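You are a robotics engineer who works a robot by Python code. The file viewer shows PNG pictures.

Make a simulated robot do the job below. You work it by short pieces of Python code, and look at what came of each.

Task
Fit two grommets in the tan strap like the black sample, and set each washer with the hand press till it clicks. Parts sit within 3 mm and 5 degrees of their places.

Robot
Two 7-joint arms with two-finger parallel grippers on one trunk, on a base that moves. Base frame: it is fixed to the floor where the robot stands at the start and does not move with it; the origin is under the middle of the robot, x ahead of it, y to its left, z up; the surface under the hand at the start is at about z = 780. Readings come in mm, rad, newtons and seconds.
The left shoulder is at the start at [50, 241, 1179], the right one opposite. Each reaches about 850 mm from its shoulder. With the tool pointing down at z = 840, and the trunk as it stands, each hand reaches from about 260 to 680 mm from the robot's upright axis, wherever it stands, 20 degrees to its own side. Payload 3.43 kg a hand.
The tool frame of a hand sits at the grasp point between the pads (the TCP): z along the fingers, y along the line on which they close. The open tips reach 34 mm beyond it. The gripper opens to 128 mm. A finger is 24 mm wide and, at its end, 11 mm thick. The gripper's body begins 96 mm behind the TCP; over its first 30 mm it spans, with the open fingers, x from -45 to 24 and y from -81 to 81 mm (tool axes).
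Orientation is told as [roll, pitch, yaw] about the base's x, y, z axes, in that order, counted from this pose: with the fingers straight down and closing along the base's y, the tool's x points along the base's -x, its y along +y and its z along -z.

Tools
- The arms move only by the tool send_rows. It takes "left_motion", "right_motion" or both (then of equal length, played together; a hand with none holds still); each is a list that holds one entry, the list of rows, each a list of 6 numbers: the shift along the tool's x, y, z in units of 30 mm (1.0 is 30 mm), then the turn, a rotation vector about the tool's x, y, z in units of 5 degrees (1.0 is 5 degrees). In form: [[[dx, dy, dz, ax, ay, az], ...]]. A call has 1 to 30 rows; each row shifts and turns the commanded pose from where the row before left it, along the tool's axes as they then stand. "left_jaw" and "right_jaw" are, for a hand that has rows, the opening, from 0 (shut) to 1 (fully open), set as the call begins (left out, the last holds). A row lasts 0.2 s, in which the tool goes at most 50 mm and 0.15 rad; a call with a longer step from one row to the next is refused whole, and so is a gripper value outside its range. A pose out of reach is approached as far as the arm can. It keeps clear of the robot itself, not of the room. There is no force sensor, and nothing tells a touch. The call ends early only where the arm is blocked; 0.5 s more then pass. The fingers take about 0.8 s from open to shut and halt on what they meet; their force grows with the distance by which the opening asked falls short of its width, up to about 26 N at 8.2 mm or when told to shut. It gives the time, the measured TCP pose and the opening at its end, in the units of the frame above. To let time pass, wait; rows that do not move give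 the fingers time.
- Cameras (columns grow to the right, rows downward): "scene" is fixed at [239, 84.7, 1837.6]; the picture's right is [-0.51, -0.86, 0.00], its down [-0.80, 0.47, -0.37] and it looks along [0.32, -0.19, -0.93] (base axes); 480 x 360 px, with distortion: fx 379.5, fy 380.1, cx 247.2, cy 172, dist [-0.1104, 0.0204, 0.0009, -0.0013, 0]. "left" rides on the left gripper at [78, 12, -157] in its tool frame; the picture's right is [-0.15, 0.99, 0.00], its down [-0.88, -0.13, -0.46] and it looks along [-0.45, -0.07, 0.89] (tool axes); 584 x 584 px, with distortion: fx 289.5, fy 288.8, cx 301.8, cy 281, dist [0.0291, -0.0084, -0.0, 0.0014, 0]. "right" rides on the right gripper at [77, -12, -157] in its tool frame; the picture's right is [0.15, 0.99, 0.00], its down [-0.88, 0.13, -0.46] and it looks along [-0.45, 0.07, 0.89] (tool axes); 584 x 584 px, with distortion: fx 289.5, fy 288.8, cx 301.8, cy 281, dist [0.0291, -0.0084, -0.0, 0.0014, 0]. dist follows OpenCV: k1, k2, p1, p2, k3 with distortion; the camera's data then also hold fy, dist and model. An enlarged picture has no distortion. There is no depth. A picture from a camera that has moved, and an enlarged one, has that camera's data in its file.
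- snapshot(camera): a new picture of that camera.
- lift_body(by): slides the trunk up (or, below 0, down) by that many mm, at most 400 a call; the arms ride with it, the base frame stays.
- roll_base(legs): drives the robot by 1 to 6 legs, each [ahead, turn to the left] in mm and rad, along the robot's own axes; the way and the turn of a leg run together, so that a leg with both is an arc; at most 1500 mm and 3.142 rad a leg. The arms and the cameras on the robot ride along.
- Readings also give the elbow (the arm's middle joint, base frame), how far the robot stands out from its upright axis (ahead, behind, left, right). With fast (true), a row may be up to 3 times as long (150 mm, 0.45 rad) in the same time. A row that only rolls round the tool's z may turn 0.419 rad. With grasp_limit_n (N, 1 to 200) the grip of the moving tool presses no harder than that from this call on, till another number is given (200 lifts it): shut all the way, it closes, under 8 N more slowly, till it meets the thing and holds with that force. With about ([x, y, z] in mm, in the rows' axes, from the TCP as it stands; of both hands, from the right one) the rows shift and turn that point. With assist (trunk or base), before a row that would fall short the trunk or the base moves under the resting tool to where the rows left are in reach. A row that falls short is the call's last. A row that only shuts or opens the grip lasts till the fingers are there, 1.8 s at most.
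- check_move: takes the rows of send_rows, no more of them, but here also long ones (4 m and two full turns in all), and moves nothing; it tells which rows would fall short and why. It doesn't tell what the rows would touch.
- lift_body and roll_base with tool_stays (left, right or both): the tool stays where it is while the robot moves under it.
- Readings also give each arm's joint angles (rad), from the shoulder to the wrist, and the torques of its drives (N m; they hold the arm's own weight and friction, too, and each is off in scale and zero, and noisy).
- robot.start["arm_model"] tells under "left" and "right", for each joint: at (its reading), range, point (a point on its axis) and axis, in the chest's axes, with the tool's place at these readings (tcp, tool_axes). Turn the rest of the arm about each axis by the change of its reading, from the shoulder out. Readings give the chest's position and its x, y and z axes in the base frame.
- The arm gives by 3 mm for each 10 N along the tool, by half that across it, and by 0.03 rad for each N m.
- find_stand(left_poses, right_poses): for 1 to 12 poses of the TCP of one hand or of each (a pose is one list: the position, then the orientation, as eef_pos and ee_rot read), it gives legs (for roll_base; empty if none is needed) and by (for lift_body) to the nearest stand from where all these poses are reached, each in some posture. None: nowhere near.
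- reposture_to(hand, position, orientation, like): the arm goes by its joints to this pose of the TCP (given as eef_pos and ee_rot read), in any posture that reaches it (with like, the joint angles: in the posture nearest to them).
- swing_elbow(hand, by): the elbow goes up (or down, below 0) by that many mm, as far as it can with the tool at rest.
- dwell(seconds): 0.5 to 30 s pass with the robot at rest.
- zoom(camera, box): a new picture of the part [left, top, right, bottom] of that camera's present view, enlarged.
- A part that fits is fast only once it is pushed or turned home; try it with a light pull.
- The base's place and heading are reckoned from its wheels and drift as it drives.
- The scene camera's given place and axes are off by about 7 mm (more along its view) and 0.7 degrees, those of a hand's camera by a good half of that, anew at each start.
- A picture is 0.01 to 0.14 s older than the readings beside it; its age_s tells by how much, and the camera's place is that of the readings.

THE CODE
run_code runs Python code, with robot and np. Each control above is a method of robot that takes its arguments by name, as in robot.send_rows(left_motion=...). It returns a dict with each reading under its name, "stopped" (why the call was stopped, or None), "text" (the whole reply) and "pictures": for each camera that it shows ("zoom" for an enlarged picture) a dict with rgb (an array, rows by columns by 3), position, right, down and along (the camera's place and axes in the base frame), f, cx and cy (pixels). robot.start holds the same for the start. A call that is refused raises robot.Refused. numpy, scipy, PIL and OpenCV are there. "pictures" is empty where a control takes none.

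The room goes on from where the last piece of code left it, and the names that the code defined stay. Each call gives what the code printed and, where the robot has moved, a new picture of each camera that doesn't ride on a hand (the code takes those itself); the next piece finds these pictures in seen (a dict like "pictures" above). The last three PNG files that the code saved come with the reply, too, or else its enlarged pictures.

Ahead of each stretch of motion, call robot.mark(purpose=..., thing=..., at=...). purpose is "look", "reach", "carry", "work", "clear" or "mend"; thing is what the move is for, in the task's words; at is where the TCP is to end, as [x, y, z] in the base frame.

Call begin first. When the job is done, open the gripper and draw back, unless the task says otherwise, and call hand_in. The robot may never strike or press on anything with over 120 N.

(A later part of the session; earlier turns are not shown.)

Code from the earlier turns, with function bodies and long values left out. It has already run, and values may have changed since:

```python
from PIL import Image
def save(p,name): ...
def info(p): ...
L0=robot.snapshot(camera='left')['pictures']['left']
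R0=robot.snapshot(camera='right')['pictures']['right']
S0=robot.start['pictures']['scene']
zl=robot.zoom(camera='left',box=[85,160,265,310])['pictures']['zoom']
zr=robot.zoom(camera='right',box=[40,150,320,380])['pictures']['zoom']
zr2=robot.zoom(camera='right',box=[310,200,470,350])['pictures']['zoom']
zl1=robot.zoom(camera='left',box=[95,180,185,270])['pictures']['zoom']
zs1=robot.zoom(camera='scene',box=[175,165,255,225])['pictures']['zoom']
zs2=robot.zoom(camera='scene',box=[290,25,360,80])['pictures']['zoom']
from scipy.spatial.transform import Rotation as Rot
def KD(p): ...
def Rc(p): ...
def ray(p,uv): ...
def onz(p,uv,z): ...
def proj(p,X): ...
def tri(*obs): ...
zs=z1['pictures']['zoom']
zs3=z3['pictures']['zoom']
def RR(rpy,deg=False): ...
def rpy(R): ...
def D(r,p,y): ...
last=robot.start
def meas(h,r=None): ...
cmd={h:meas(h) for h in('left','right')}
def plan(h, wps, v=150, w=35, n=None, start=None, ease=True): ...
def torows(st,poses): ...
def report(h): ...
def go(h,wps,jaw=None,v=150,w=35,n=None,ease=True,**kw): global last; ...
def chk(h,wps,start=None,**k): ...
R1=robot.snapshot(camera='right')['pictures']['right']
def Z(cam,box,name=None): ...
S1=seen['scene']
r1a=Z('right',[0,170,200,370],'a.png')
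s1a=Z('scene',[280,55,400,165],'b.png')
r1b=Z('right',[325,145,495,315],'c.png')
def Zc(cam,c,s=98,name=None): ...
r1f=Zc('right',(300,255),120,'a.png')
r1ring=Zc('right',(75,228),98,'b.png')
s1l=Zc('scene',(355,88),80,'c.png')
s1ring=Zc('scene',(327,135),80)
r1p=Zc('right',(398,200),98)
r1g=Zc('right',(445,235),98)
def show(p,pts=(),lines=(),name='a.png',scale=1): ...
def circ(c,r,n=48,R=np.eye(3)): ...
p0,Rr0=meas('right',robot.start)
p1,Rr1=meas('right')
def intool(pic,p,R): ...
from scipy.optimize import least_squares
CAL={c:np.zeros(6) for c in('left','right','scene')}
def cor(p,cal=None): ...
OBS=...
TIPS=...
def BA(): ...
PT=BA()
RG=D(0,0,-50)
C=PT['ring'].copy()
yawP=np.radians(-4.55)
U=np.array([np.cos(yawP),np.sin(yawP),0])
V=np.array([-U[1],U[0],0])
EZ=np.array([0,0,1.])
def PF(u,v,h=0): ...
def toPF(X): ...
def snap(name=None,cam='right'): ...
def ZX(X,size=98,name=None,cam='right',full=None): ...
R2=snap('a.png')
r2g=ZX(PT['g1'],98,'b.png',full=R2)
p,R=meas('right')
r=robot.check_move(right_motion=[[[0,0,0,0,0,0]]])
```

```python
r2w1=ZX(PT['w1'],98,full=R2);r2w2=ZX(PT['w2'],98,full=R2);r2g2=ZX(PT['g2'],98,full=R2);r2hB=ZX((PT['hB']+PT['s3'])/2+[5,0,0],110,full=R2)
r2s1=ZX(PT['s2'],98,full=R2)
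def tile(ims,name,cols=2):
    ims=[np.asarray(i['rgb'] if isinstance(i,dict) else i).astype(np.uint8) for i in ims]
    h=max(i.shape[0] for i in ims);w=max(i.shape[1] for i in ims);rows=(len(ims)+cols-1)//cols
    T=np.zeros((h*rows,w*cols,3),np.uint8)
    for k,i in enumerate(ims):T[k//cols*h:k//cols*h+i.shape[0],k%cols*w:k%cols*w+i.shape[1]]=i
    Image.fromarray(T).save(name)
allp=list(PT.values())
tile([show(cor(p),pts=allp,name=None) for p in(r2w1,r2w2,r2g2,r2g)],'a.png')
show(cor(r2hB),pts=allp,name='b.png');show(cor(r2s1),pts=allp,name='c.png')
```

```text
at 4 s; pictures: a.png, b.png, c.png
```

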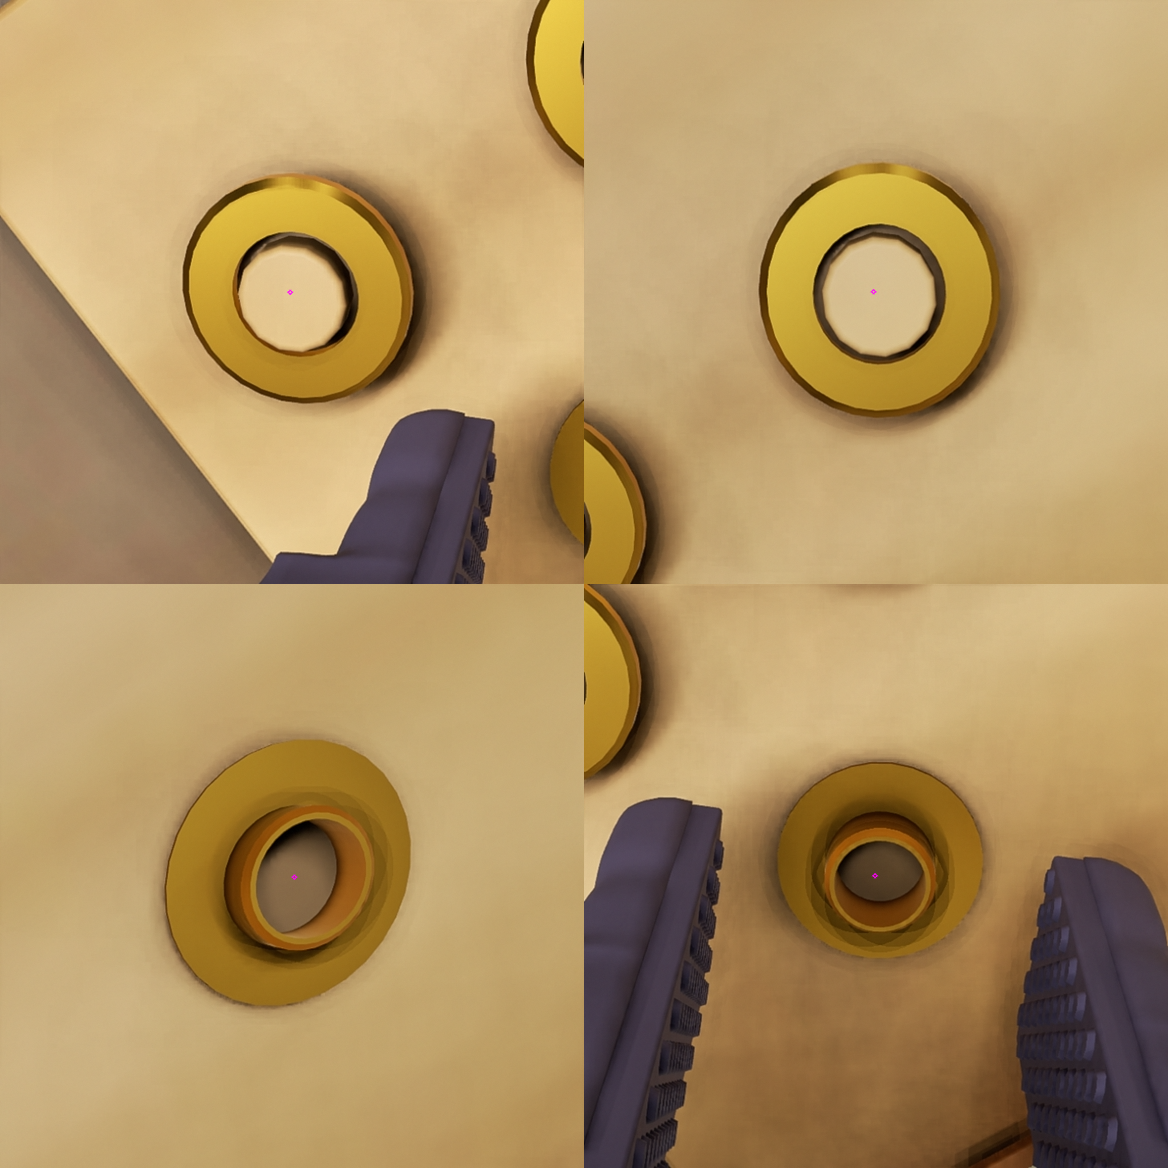

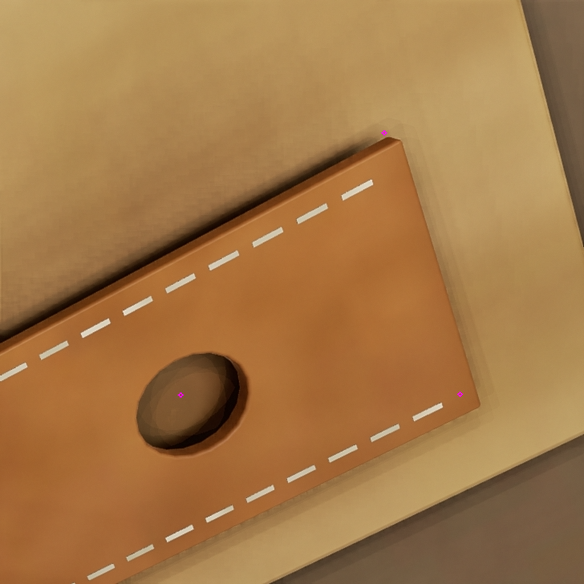

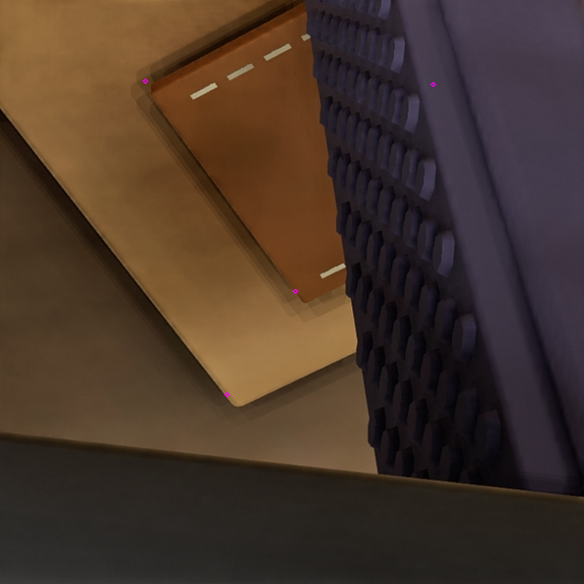

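```python
from scipy.ndimage import map_coordinates, gaussian_filter
def fitc(p,c,r,win=0.6,arcs=None,pol=0,it=3,fixr=False,n=120,verbose=False,ch=None):
    # horizontal circle at height c[2]; p is a corrected picture
    im=gaussian_filter(np.asarray(p['rgb']).astype(float),(0.8,0.8,0));c=np.array(c,float)
    a=np.linspace(0,360,n,endpoint=False)
    if arcs: a=np.concatenate([np.arange(x,y,360/n) for x,y in arcs])
    a=np.radians(a);dirs=np.c_[np.cos(a),np.sin(a),0*a]
    for k in range(it):
        w=win if k==0 else max(win/2,0.3)
        t=np.linspace(-w,w,41);P=c+dirs[:,None,:]*(r+t)[None,:,None]
        uv=proj(p,P.reshape(-1,3));S=np.stack([map_coordinates(im[...,j],[uv[:,1],uv[:,0]],order=1,mode='nearest') for j in range(3)],-1).reshape(len(a),len(t),3)
        G=np.gradient(S,axis=1)
        g=(G@np.array(ch,float)) if ch is not None else (np.linalg.norm(G,axis=2) if pol==0 else pol*G.sum(2))
        g=gaussian_filter(g,(0,1.0));i=np.argmax(g[:,1:-1],1)+1;ok=(i>1)&(i<len(t)-2);gm=g[np.arange(len(a)),i]
        ok&=gm>0.2*np.median(gm)
        E=P[np.arange(len(a)),i][ok]
        f=lambda x:np.r_[np.linalg.norm(E[:,:2]-x[:2],axis=1)-(r if fixr else x[2]),1e-3*(x[2]-r)]
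        s=least_squares(f,[c[0],c[1],r],loss='cauchy',f_scale=0.08);c[:2]=s.x[:2]
        if not fixr:r=s.x[2]
    if verbose:print('  c',c,'r %.3f'%r,'inl',(abs(s.fun)<0.15).sum(),'/',len(a))
    return c,r
OBS['g1'].append((r2g,(296,301)));OBS['g2'].append((r2g2,(313,295)));OBS['w1'].append((r2w1,(292.5,301)));OBS['w2'].append((r2w2,(295,295.5)))
OBS['hB'].append((r2hB,(192.5,404.5)));OBS['s3'].append((r2hB,(402,141)));OBS['s4'].append((r2hB,(480,405)))
OBS['s1'].append((r2s1,(151,92)));OBS['s2'].append((r2s1,(303,303)));OBS['b2'].append((r2s1,(236,407)));OBS['b1'].append((R2,(175,180)));OBS['b4'].append((R2,(551,248)))
# tool frame taken from the given camera pose
MT=np.array([77,-12,-157.]);MR=Rr0.T@Rc(R0)
def toolof(p):
    R=Rc(p)@MR.T;return np.array(p['position'])-R@MT,R
TIPS=[(zr,(340,211),(12,-1,64.1)),(zr,(341,281),(-12,-1,64.1)),(zr2,(316,214),(12,1,64.1)),(zr2,(281,322),(-12,1,64.1)),(r1f,(137,198),(12,-1,22.15)),(r1f,(466,246),(12,1,22.15)),(r2g,(137,224),(12,-1,18.05)),(r2g,(471,273),(12,1,18.05))]
VC={}
def vid(p):return (p['cam'],)+tuple(np.round(p['position'],1))
def cor(p,cal=None,vc=None):
    d=(cal or CAL)[p['cam']];R=Rc(p);q=dict(p)
    e=(VC if vc is None else vc).get(vid(p),np.zeros(6))
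    R=Rot.from_rotvec(np.radians(e[3:])).as_matrix()@R
    q['position']=np.array(p['position'])+e[:3]+R@d[:3];R=R@Rot.from_rotvec(np.radians(d[3:])).as_matrix()
    q['right'],q['down'],q['along']=R.T;return q
GROUPS=[['b1','b2','b3','b4'],['s1','s2','s3','s4','hA','hB'],['w1','w2'],['g1','g2'],['ring','bedBL','bedFR','bedBR','bedFL']]
def BA(sv=(0.7,0.07)):
    names=[n for n in OBS if len(OBS[n])>1];X0=np.array([tri(*[(cor(p),uv) for p,uv in OBS[n]])[0] for n in names])
    views=sorted({vid(p) for n in names for p,uv in OBS[n] if p['cam']!='scene'});nv=len(views)
    def unp(x): return {'left':x[:6],'right':x[6:12],'scene':x[12:18]},x[18],dict(zip(views,x[19:19+6*nv].reshape(-1,6))),x[19+6*nv:].reshape(-1,3)
    I={n:i for i,n in enumerate(names)};bypic={}
    for n in names:
        for p,uv in OBS[n]: bypic.setdefault(id(p),(p,[],[]));bypic[id(p)][1].append(I[n]);bypic[id(p)][2].append(uv)
    def res(x):
        cal,nub,vc,X=unp(x);r=[]
        for p,ii,uv in bypic.values():
            q=cor(p,cal,vc);dist=np.linalg.norm(X[ii]-q['position'],axis=1)
            r+=list(((proj(q,X[ii])-np.array(uv))/np.hypot(1.0,0.15*q['f']/dist)[:,None]).ravel())
        for p,uv,(a,s,w) in TIPS:
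            pp,R=toolof(p);q=cor(p,cal,{});r+=list((proj(q,pp+R@[a,s*(w+nub),34])[0]-uv)/(0.3*q['f']/200))
        r+=list(cal['left']/[2.5,2.5,2.5,.25,.25,.25])+list(cal['right']/[2.5,2.5,2.5,.25,.25,.25])+list(cal['scene']/[4,4,7,.4,.4,.4])
        for v in views:r+=list(vc[v]/np.repeat(sv,3))
        for grp in GROUPS:
            z=np.array([X[I[g],2] for g in grp if g in I]);r+=list((z-z.mean())/0.1)
        return np.array(r)
    s=least_squares(res,np.r_[CAL['left'],CAL['right'],CAL['scene'],1.5,np.ravel([VC.get(v,np.zeros(6)) for v in views]),X0.ravel()],loss='soft_l1',max_nfev=40)
    cal,nub,vc,X=unp(s.x);CAL.update(cal);VC.update(vc);print('rms',np.sqrt(np.mean(s.fun**2)),cal,nub)
    for v in views:print(v[0],np.array(v[1:]),vc[v])
    return dict(zip(names,X))
import time;t=time.time();PT=BA();print(time.time()-t)
for k,v in PT.items():print(k,v)
print('spacing',np.linalg.norm(PT['hA']-PT['hB']),'len',np.linalg.norm(PT['s1']-PT['s3']),np.linalg.norm(PT['s2']-PT['s4']),'w',np.linalg.norm(PT['s1']-PT['s2']),np.linalg.norm(PT['s3']-PT['s4']))
for p,uv,(a,s,w) in TIPS:
    pp,R=toolof(p);print(onz(intool(cor(p,None,{}),pp,R),uv,34),w)
```

```text
rms 0.5864507532248513 {'left': array([ 0.026,  2.531, -4.114, -0.103,  0.124, -0.224]), 'right': array([ 1.548, -0.004,  4.662,  0.262,  0.104,  0.089]), 'scene': array([ 0.477, -0.142, -2.235, -0.158, -0.071, -0.308])} 1.0532380701297515
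left [ 420.9  219.3 1217.5] [ 0.048 -0.005  0.223  0.001 -0.008  0.016]
right [ 305.  -116.6 1036.8] [-0.077 -0.014  0.262 -0.014  0.004  0.006]
right [ 325.  -194.  1266.5] [ 0.098  0.919  0.169  0.057 -0.005 -0.002]
right [ 467.3   11.  1013.6] [-0.058 -0.803 -1.64  -0.009  0.022 -0.015]
9.057235479354858
b1 [431.275 -77.944 787.141]
b2 [ 626.406 -111.056  787.157]
b3 [467.793 137.325 787.153]
b4 [662.368 104.499 787.163]
s1 [565.431 -75.509 800.471]
s2 [608.329 -83.124 800.51 ]
s3 [594.15   90.931 800.47 ]
s4 [636.566  83.556 800.502]
hA [593.041 -45.337 800.491]
hB [609.497  53.072 800.49 ]
w1 [479.924 -56.626 803.024]
w2 [487.988  -7.42  803.039]
g1 [528.788 -42.517 796.809]
g2 [521.511  58.161 796.804]
ring [ 544.461 -359.947  809.834]
bedBL [ 618.525 -175.387  809.831]
bedFR [ 456.561 -540.538  809.832]
bedBR [ 587.371 -551.838  809.833]
spacing 99.77556735800474 len 168.89976834423635 169.05455906972054 w 43.56854204792726 43.05277141670465
[ 12.001 -65.212  34.   ] 64.1
[-11.856 -64.97   34.   ] 64.1
[11.851 65.227 34.   ] 64.1
[-11.18   65.026  34.   ] 64.1
[ 12.031 -23.16   34.   ] 22.15
[11.771 23.089 34.   ] 22.15
[ 12.008 -19.221  34.   ] 18.05
[11.76  19.147 34.   ] 18.05
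at 4 s; pictures: none, as the robot has not moved
```

```python
def tcpv(p):
    # tool pose by the picture (with view correction)
    pp,R=toolof(p);e=VC.get(vid(p),np.zeros(6));dR=Rot.from_rotvec(np.radians(e[3:])).as_matrix()
    R=dR@R;return np.array(p['position'])+e[:3]-R@MT,R
out=[]
for nm,p in(('g1',r2g),('g2',r2g2)):
    q=cor(p);c=PT[nm];print(nm)
    a=fitc(q,c,5.3,0.5,pol=1,verbose=True);b=fitc(q,c,6.1,0.4,pol=-1,verbose=True)
    f=fitc(q,c-[0,0,8.2],13,1.0,ch=(0,0,1),verbose=True)
    out.append(show(q,lines=[circ(*a),circ(*b),circ(*f)],name=None))
for nm,p in(('w1',r2w1),('w2',r2w2)):
    q=cor(p);c=PT[nm]-[0,0,1.5];print(nm)
    a=fitc(q,c,7.5,0.7,pol=1,verbose=True);b=fitc(q,c,13.6,0.6,pol=-1,verbose=True)
    out.append(show(q,lines=[circ(*a),circ(*b)],name=None))
tile(out,'a.png')
h=fitc(cor(r2hB),PT['hB'],8,0.7,pol=1,verbose=True);show(cor(r2hB),lines=[circ(*h)],name='b.png')
print(tcpv(R2)[0],meas('right')[0],cmd['right'][0])
```

```text
g1
  c [528.591 -42.444 796.809] r 5.868 inl 51 / 120
  c [528.658 -42.545 796.809] r 6.574 inl 113 / 120
  c [528.612 -42.496 788.609] r 13.891 inl 105 / 120
g2
  c [521.593  58.718 796.804] r 5.287 inl 43 / 120
  c [521.597  58.562 796.804] r 6.266 inl 61 / 120
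  c [521.301  57.954 788.604] r 13.875 inl 113 / 120
w1
  c [479.735 -56.424 801.524] r 7.496 inl 98 / 120
  c [479.399 -55.846 801.524] r 13.893 inl 58 / 120
w2
  c [487.999  -7.423 801.539] r 7.509 inl 121 / 120
  c [488.204  -7.318 801.539] r 13.331 inl 48 / 120
  c [609.435  52.958 800.49 ] r 7.739 inl 112 / 120
[525.768 -40.75  854.794] [524.7 -41.3 855.1] [528. -42. 857.]
at 4 s; pictures: a.png, b.png
```

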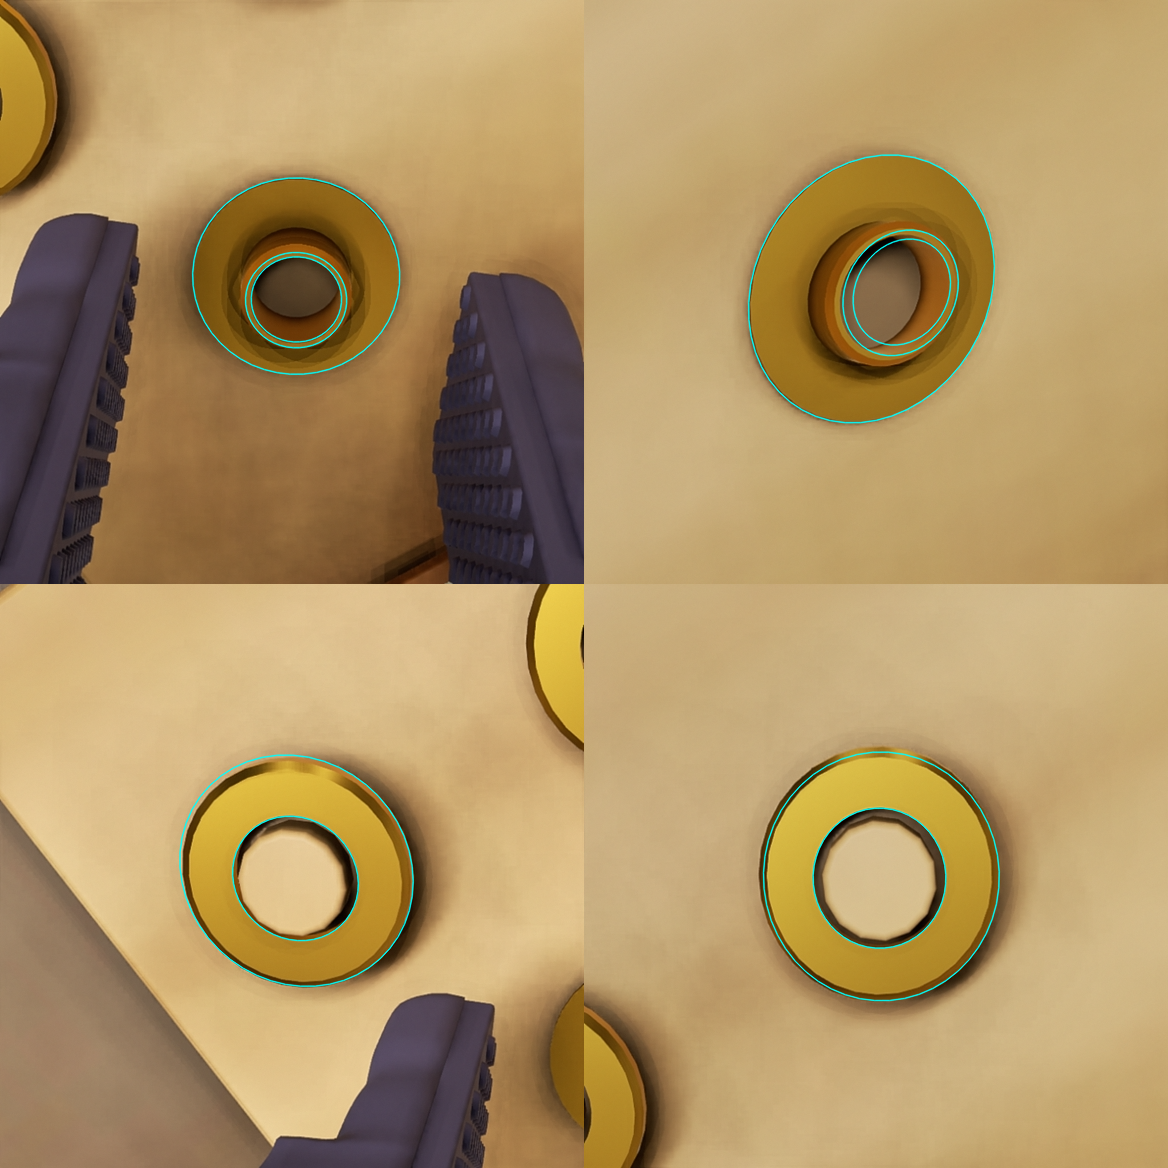

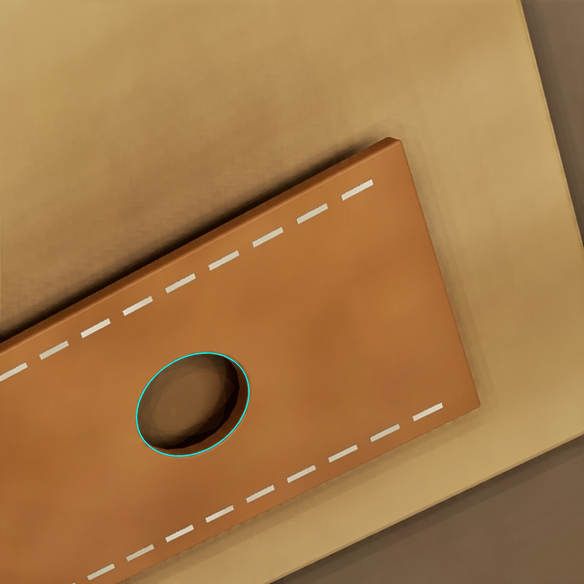

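```python
off=tcpv(R2)[0]-cmd['right'][0]
G1=np.array([528.6,-42.5,788.6])
go('right',[(G1+[0,0,35.8]-off,RG)],v=40,n=5)
def toolview(p):
    pp,R=toolof(p);return intool(cor(p,None,{}),pp,R)
def fit3(q,c,r,win=1.0,**k):
    # circle of known radius: solve its depth from its apparent size
    c=np.array(c,float)
    for i in range(2):
        c2,r2=fitc(q,c,r,win if i==0 else 0.4,**k);o=np.array(q['position']);c=o+(c2-o)*r/r2
    return c
R3=snap();r3g=ZX(G1+[0,0,4],98,full=R3)
q=cor(r3g)
f=fitc(q,G1,13.88,2.5,ch=(0,0,1),arcs=[(105,155),(285,335)],verbose=True)
show(q,lines=[circ(*f)],name='a.png')
pp,R=tcpv(R3);print(pp,R.T@(f[0]-pp))
```

```text
right t 5.7 pos [528.7 -43.5 826.9] rpy [ -0.115   0.    -49.847] err [-2.132  0.25   0.294] [-0.074  0.088  0.153] grip 36.1 stopped None
   q [1.318, 0.192, -1.534, 1.169, -1.796, 1.461, -1.286] tau [13.93, 0.38, 6.03, 1.8, 0.03, 0.07, -0.1] elbow [348.4, -282.5, 1098.6] chest [-0.4, 0.3, 1175.7]
  c [528.056 -42.735 788.6  ] r 13.815 inl 10 / 34
[530.301 -42.095 826.543] [ 0.932 -2.101 37.945]
at 6 s; pictures: scene, a.png
```

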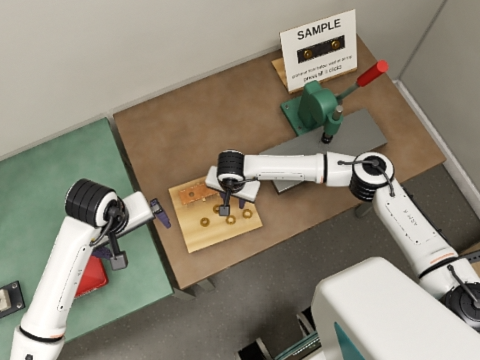

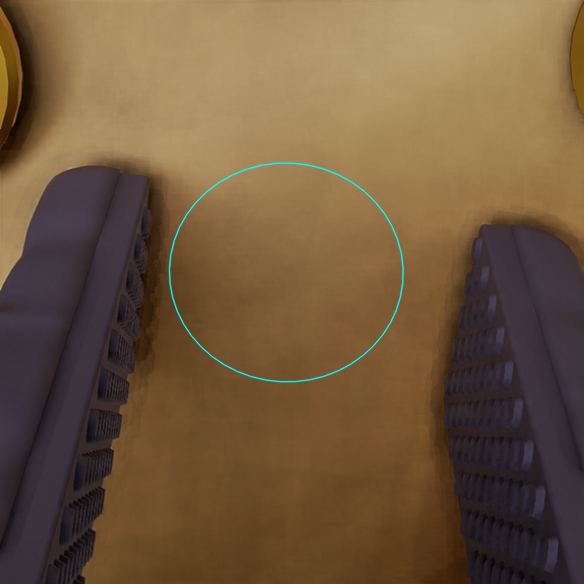

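```python
save(R3,'a.png');s3=Z('scene',[165,160,275,245],'b.png');s3['cam']='scene'
l3=Z('left',[85,160,265,310],'c.png');l3['cam']='left'
print(last['text'])
```

```text
clock: 5.7
left_eef_pos: [498.8, 207.7, 1060.6]
left_ee_rot: [-0.001, 0.0, 0.001]
left_grip_width: 128.1
left_joint angles: [1.778, 0.682, -1.489, 1.545, -1.412, 1.785, -2.257]
left_joint torques: [17.95, -1.09, 5.77, -1.05, 0.11, 0.0, -0.03]
left_elbow: [296.6, 420.8, 1230.1]
right_eef_pos: [528.7, -43.5, 826.9]
right_ee_rot: [-0.002, 0.0, -0.87]
right_grip_width: 36.1
right_joint angles: [1.318, 0.192, -1.534, 1.169, -1.796, 1.461, -1.286]
right_joint torques: [13.93, 0.38, 6.03, 1.8, 0.03, 0.07, -0.1]
right_elbow: [348.4, -282.5, 1098.6]
right joints allow a turn about the tool's z of: [4.363, -1.745]
trunk travel left (down, up): [-350.0, 51.0]
robot x, y, heading: [-0.4, 0.2, -0.001]
stands out: [595.0, 280.0, 486.0, 344.0]
chest position: [-0.4, 0.3, 1175.7]
chest axes: [[1.0, 0.0, 0.0], [0.0, 1.0, 0.0], [0.0, 0.0, 1.0]]
at 6 s; pictures: a.png, b.png, c.png
```

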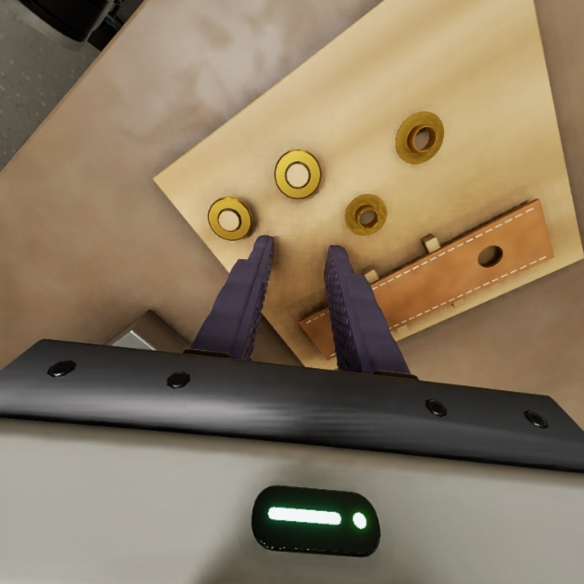

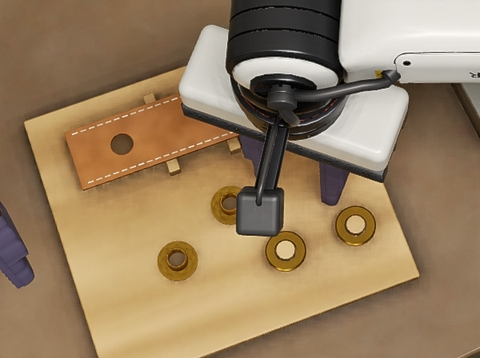

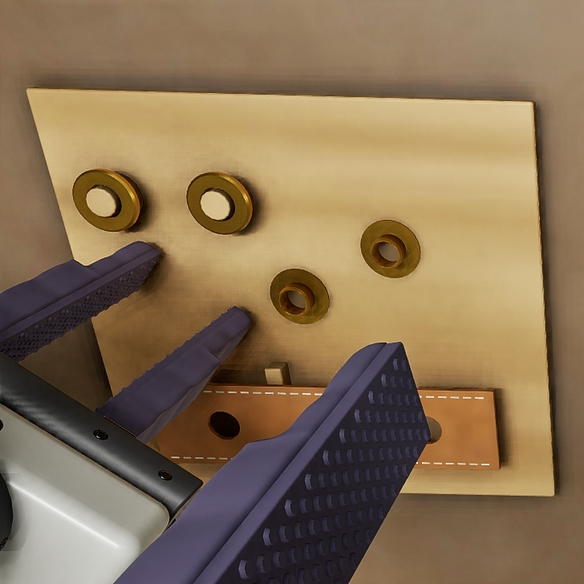

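```python
MAP={'w1':(np.array([479.74,-56.42,801.53]),7.5,dict(pol=1)),'w2':(np.array([488.0,-7.42,801.53]),7.5,dict(pol=1)),
     'g2':(np.array([521.3,57.95,788.6]),13.88,dict(ch=(0,0,1))),'hB':(np.array([609.44,52.96,800.49]),7.74,dict(pol=1))}
def coarse(q,c,r,span=3.5,step=0.25,arcs=None,pol=0,ch=None,**k):
    im=gaussian_filter(np.asarray(q['rgb']).astype(float),(1.2,1.2,0))
    a=np.radians(np.arange(0,360,6.) if not arcs else np.concatenate([np.arange(x,y,4.) for x,y in arcs]));d=np.c_[np.cos(a),np.sin(a),0*a]
    g=np.arange(-span,span+1e-6,step);CC=np.array([[c[0]+x,c[1]+y,c[2]] for x in g for y in g])
    def smp(rr):
        uv=proj(q,(CC[:,None]+rr*d[None]).reshape(-1,3));return np.stack([map_coordinates(im[...,j],[uv[:,1],uv[:,0]],order=1,mode='nearest') for j in range(3)],-1).reshape(len(CC),len(a),3)
    G=smp(r+.3)-smp(r-.3);s=(G@np.array(ch,float)) if ch is not None else (np.linalg.norm(G,axis=2) if pol==0 else pol*G.sum(2))
    return CC[np.argmax((np.sign(s)*np.sqrt(abs(s))).mean(1))]
def find(q,c,r,span=3.5,verbose=True,fixr=False,**k):
    return fitc(q,coarse(q,c,r,span,**k),r,0.45,verbose=verbose,fixr=fixr,**k)
def localize(full,names,name=None,extra=(),sr=0.08):
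    VC.pop(vid(full),None);ob=[];ims=[]
    for n in names:
        c,r,k=MAP[n];p=ZX(c,98,full=full);q=cor(p);print(n,end='');c2,r2=find(q,c,r,**k);ob.append((p,proj(q,c2)[0],c));ims.append(show(q,lines=[circ(c2,r2)],name=None)[92:492,92:492])
    ob+=list(extra)
    def res(e):
        vc={vid(full):e};r=[]
        for p,uv,c in ob:
            q=cor(p,None,vc);r+=list((proj(q,c)[0]-uv)*np.linalg.norm(c-q['position'])/q['f']/0.12)
        return np.r_[r,e[:3]/1.5,e[3:]/sr]
    s=least_squares(res,np.zeros(6),loss='soft_l1');VC[vid(full)]=s.x;print('view corr',s.x,'res mm',s.fun[:-6]*0.12)
    if name and ims:tile(ims,name,cols=min(3,len(ims)))
    print('tcp by picture',tcpv(full)[0],'reading',meas('right')[0],'cmd',cmd['right'][0])
localize(R3,['w1','w2','g2','hB'],'a.png')
g=onz(cor(R3),(365,214),788.6);p=ZX(g,98,full=R3);f=find(cor(p),g,13.88,ch=(0,0,1));show(cor(p),lines=[circ(*f)],name='b.png');G1=f[0]
```

```text
w1  c [480.292 -55.811 801.53 ] r 7.530 inl 110 / 120
w2  c [488.733  -6.644 801.53 ] r 7.544 inl 121 / 120
g2  c [522.304  58.808 788.6  ] r 13.957 inl 111 / 120
hB  c [610.823  53.616 800.49 ] r 7.767 inl 108 / 120
view corr [-0.63  -0.789 -0.601 -0.012  0.028  0.135] res mm [ 0.014  0.039 -0.035  0.031  0.019 -0.019 -0.005 -0.045]
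tcp by picture [529.714 -42.779 825.923] reading [528.7 -43.5 826.9] cmd [530.832 -43.75  826.606]
  c [537.41    8.389 788.6  ] r 13.856 inl 120 / 120
at 6 s; pictures: a.png, b.png
```

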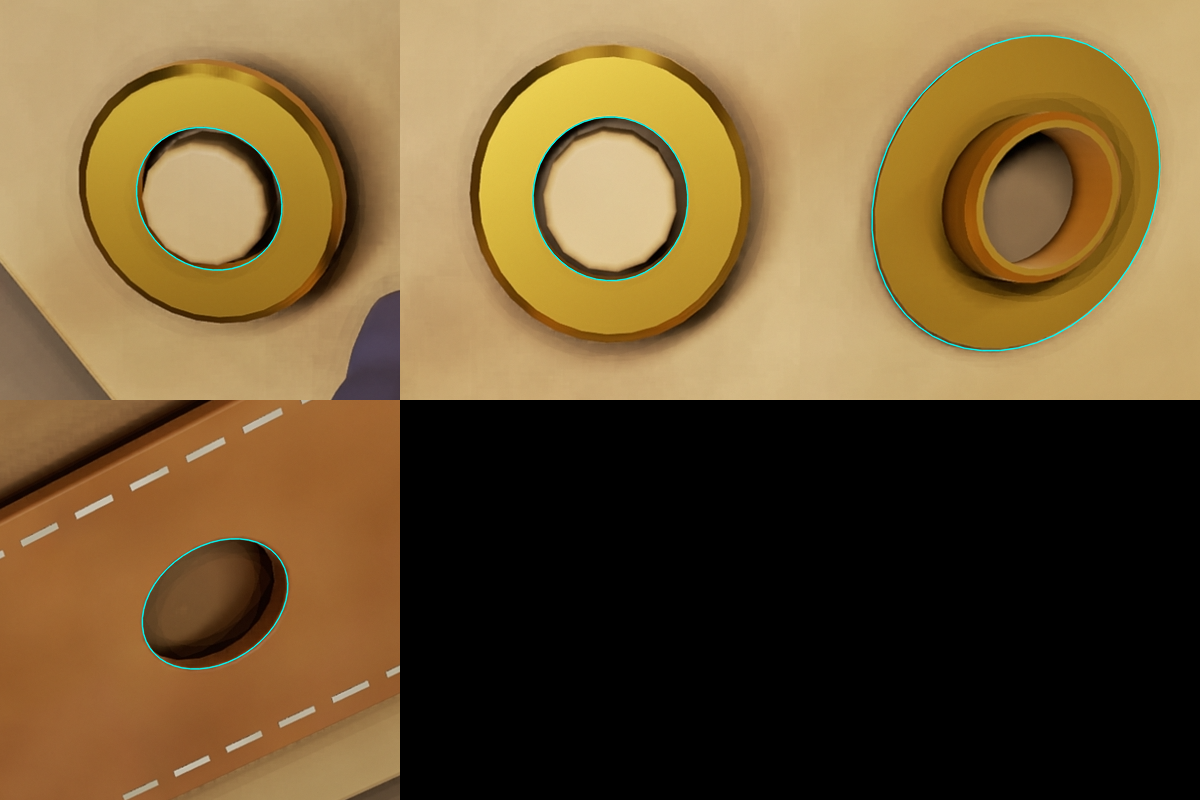

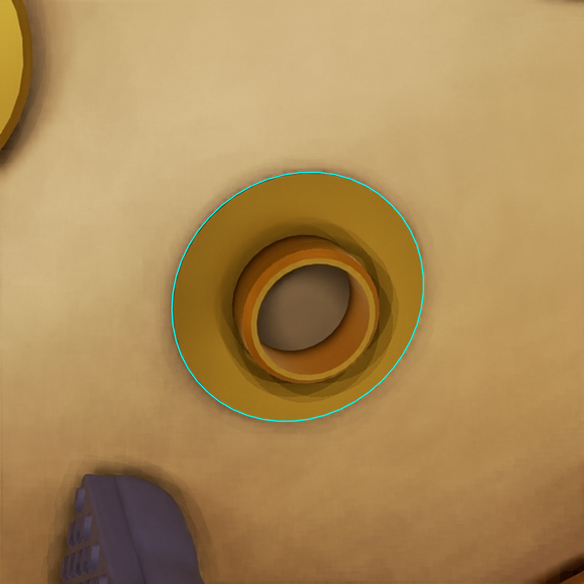

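```python
prail=ZX([570,15,795],130,full=R3);q=cor(prail)
def foot(c,R,w,z,th=11.5):
    out=[]
    for s in(-1,1):
        P=np.array([[12,s*w/2,0],[12,s*(w/2+th),0],[-12,s*(w/2+th),0],[-12,s*w/2,0],[12,s*w/2,0]])@R.T+[c[0],c[1],0];P[:,2]=z;out.append(P)
    return out
show(q,lines=foot(G1,RG,26,797),name='a.png')
print(onz(cor(R3),(372,277),797),onz(cor(R3),(432,245),797))
```

```text
[572.762 -13.616 797.   ] [579.419  29.401 797.   ]
at 6 s; pictures: a.png
```

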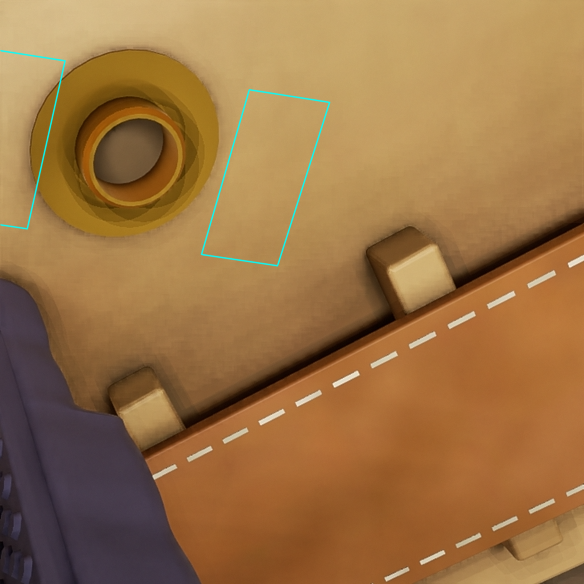

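```python
off=np.array([-1.4,1.0,-1.1])
c0=cmd['right'][0];tg=G1+[0,0,36]-off
robot.mark(purpose='mend',thing='first grommet',at=list(G1+[0,0,36]))
go('right',[(c0+[0,2,21],RG),(tg+[0,-1,22],RG),(tg,RG)],jaw=30,v=45)
R4=snap();localize(R4,['w1','w2','g2','hB'])
p=ZX(G1+[0,0,4],98,full=R4);f=find(cor(p),G1,13.88,ch=(0,0,1),arcs=[(80,200),(270,360)]);show(cor(p),lines=[circ(*f)],name='a.png')
pp,R=tcpv(R4);print('in tool',R.T@(f[0]-pp))
```

```text
right t 8.3 pos [537.3   6.8 825.8] rpy [  0.      0.    -49.847] err [-1.51  -0.589  0.1  ] [0.    0.    0.153] grip 30.5 stopped None
   q [1.325, 0.016, -1.541, 0.967, -1.791, 1.452, -1.311] tau [13.78, -0.24, 5.38, 1.41, 0.06, 0.06, -0.03] elbow [350.8, -224.1, 1098.4] chest [-0.4, 0.3, 1175.7]
w1  c [479.348 -55.802 801.53 ] r 7.504 inl 70 / 120
w2  c [487.783  -6.839 801.53 ] r 7.515 inl 118 / 120
g2  c [521.212  58.273 788.6  ] r 13.834 inl 121 / 120
hB  c [609.73   53.067 800.49 ] r 7.745 inl 108 / 120
view corr [ 0.256 -0.443 -0.057 -0.034  0.072  0.164] res mm [-0.012  0.068 -0.048  0.045  0.158 -0.003 -0.042 -0.163]
tcp by picture [537.725   7.525 824.965] reading [537.3   6.8 825.8] cmd [538.81    7.389 825.7  ]
  c [537.337   8.332 788.6  ] r 13.785 inl 70 / 70
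in tool [ 0.883  0.259 36.365]
at 8 s; pictures: scene, a.png
```

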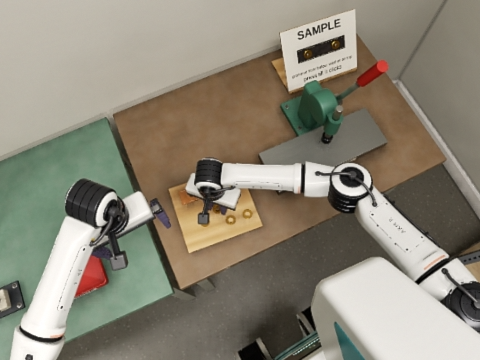

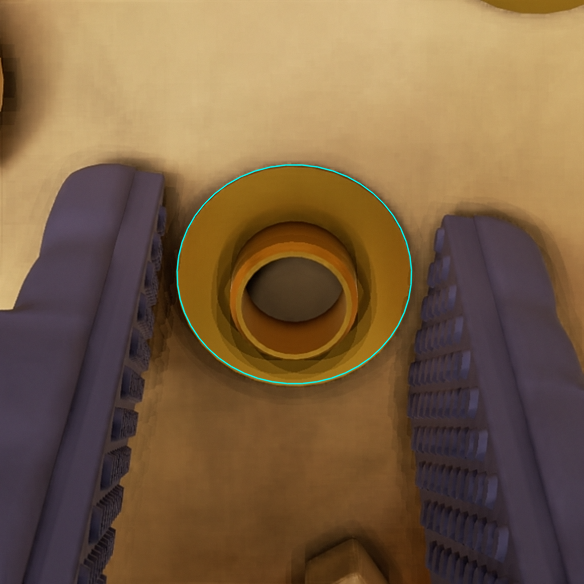

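```python
def jaw(h,w,n=1,**kw):
    global last
    last=robot.send_rows(**{h+'_motion':[[[0]*6]*n],h+'_jaw':w/128},**kw);report(h);return last
robot.mark(purpose='reach',thing='first grommet',at=list(G1+[0,0,36]))
jaw('right',0,grasp_limit_n=14)
R5=snap();r5=ZX(G1+[0,0,4],98,'a.png',full=R5)
```

```text
right t 10.1 pos [537.3   6.8 825.9] rpy [  0.      0.    -49.847] err [-1.51  -0.589  0.2  ] [0.    0.    0.153] grip 13.9 stopped None
   q [1.325, 0.016, -1.541, 0.969, -1.791, 1.452, -1.311] tau [14.34, -0.7, 5.68, 1.45, 0.1, 0.18, -0.08] elbow [350.8, -224.1, 1098.4] chest [-0.4, 0.3, 1175.7]
at 10 s; pictures: scene, a.png
```

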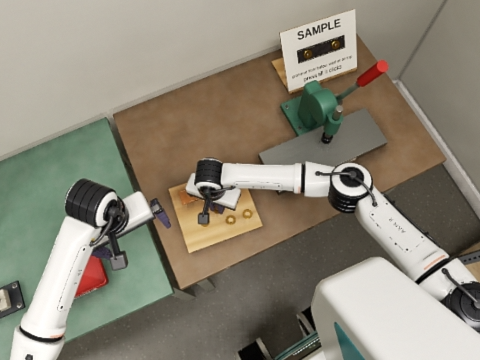

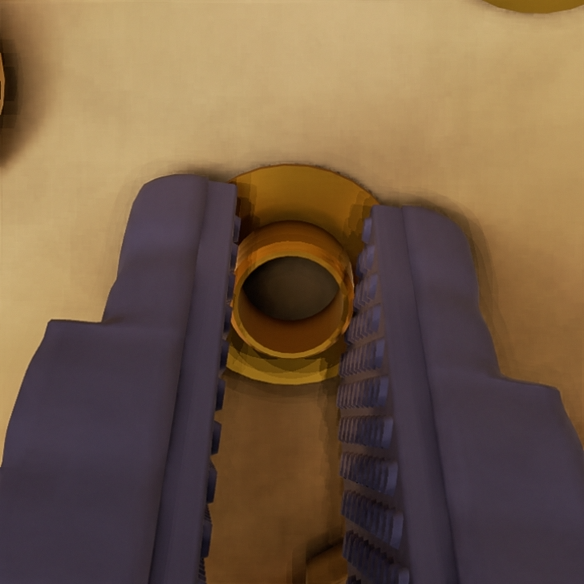

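```python
C=PT['ring'].copy()
PA=PF(-46,75,1.45)   # flange top of first grommet on the bed
print(PA,toPF(PT['bedBL']),toPF(PT['bedFR']))
off=np.array([-1.1,0.3,-0.8])
c0=cmd['right'][0];tg=PA+[0,0,36.4]-off
robot.mark(purpose='carry',thing='first grommet',at=list(PA+[0,0,36.4]))
go('right',[(c0+[0,-3,35],RG),(np.array([520,-130,885]),RG),(tg+[0,6,28],RG),(tg+[0,0,12],RG)],v=125)
R6=snap('a.png');r6=ZX(tcpv(R6)[0]-[0,0,34],98,'b.png',full=R6)
```

```text
[ 504.555 -281.534  811.284] [ 59.19  189.854  -0.002] [ -73.297 -186.995   -0.002]
right t 13.4 pos [ 504.3 -282.4  858.5] rpy [  0.      0.    -49.847] err [-1.355 -0.566 -1.984] [0.    0.    0.153] grip 13.9 stopped None
   q [1.333, 0.848, -1.482, 1.553, -1.728, 1.477, -1.567] tau [11.76, 1.8, 6.69, 1.14, 0.04, 0.07, -0.09] elbow [263.7, -461.1, 1125.7] chest [-0.4, 0.3, 1175.7]
at 13 s; pictures: scene, a.png, b.png
```

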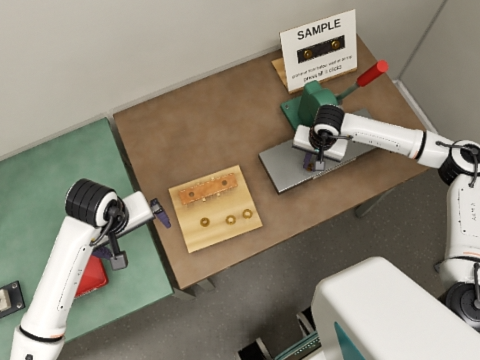

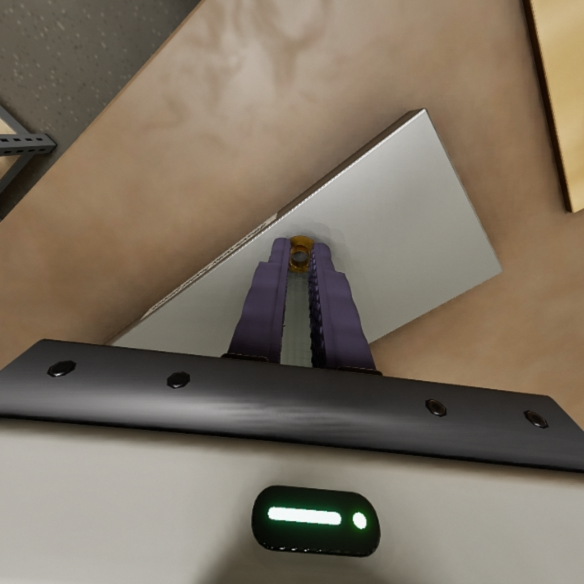

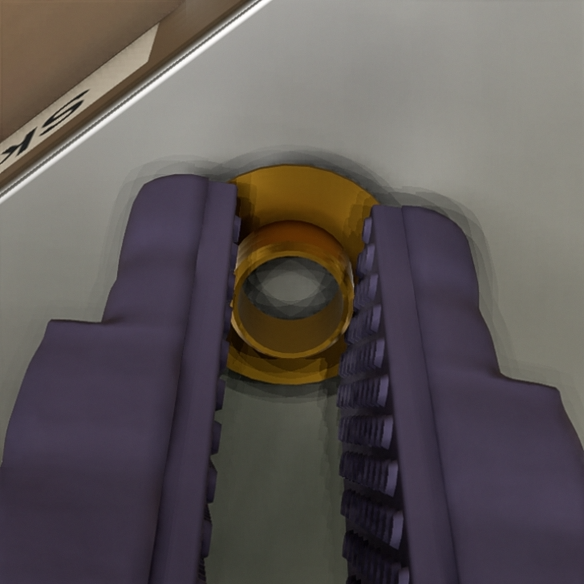

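```python
PT['bedFL']=PF(-73.3,190)
r6a=ZX(PT['bedFL'],98,full=R6);r6b=ZX(PT['bedBL'],98,full=R6);r6c=ZX(PT['b2'],98,full=R6)
s6=ZX(PF(-10,170),80,cam='scene');l6=ZX(PF(-10,170),110,cam='left')
allp=list(PT.values())
tile([show(cor(p),pts=allp,name=None) for p in(r6a,r6b,r6c,l6)],'a.png');show(cor(s6),pts=allp,name='b.png',scale=2)
show(cor(zr),pts=allp,name='c.png',scale=2)
```

```text
at 13 s; pictures: a.png, b.png, c.png
```

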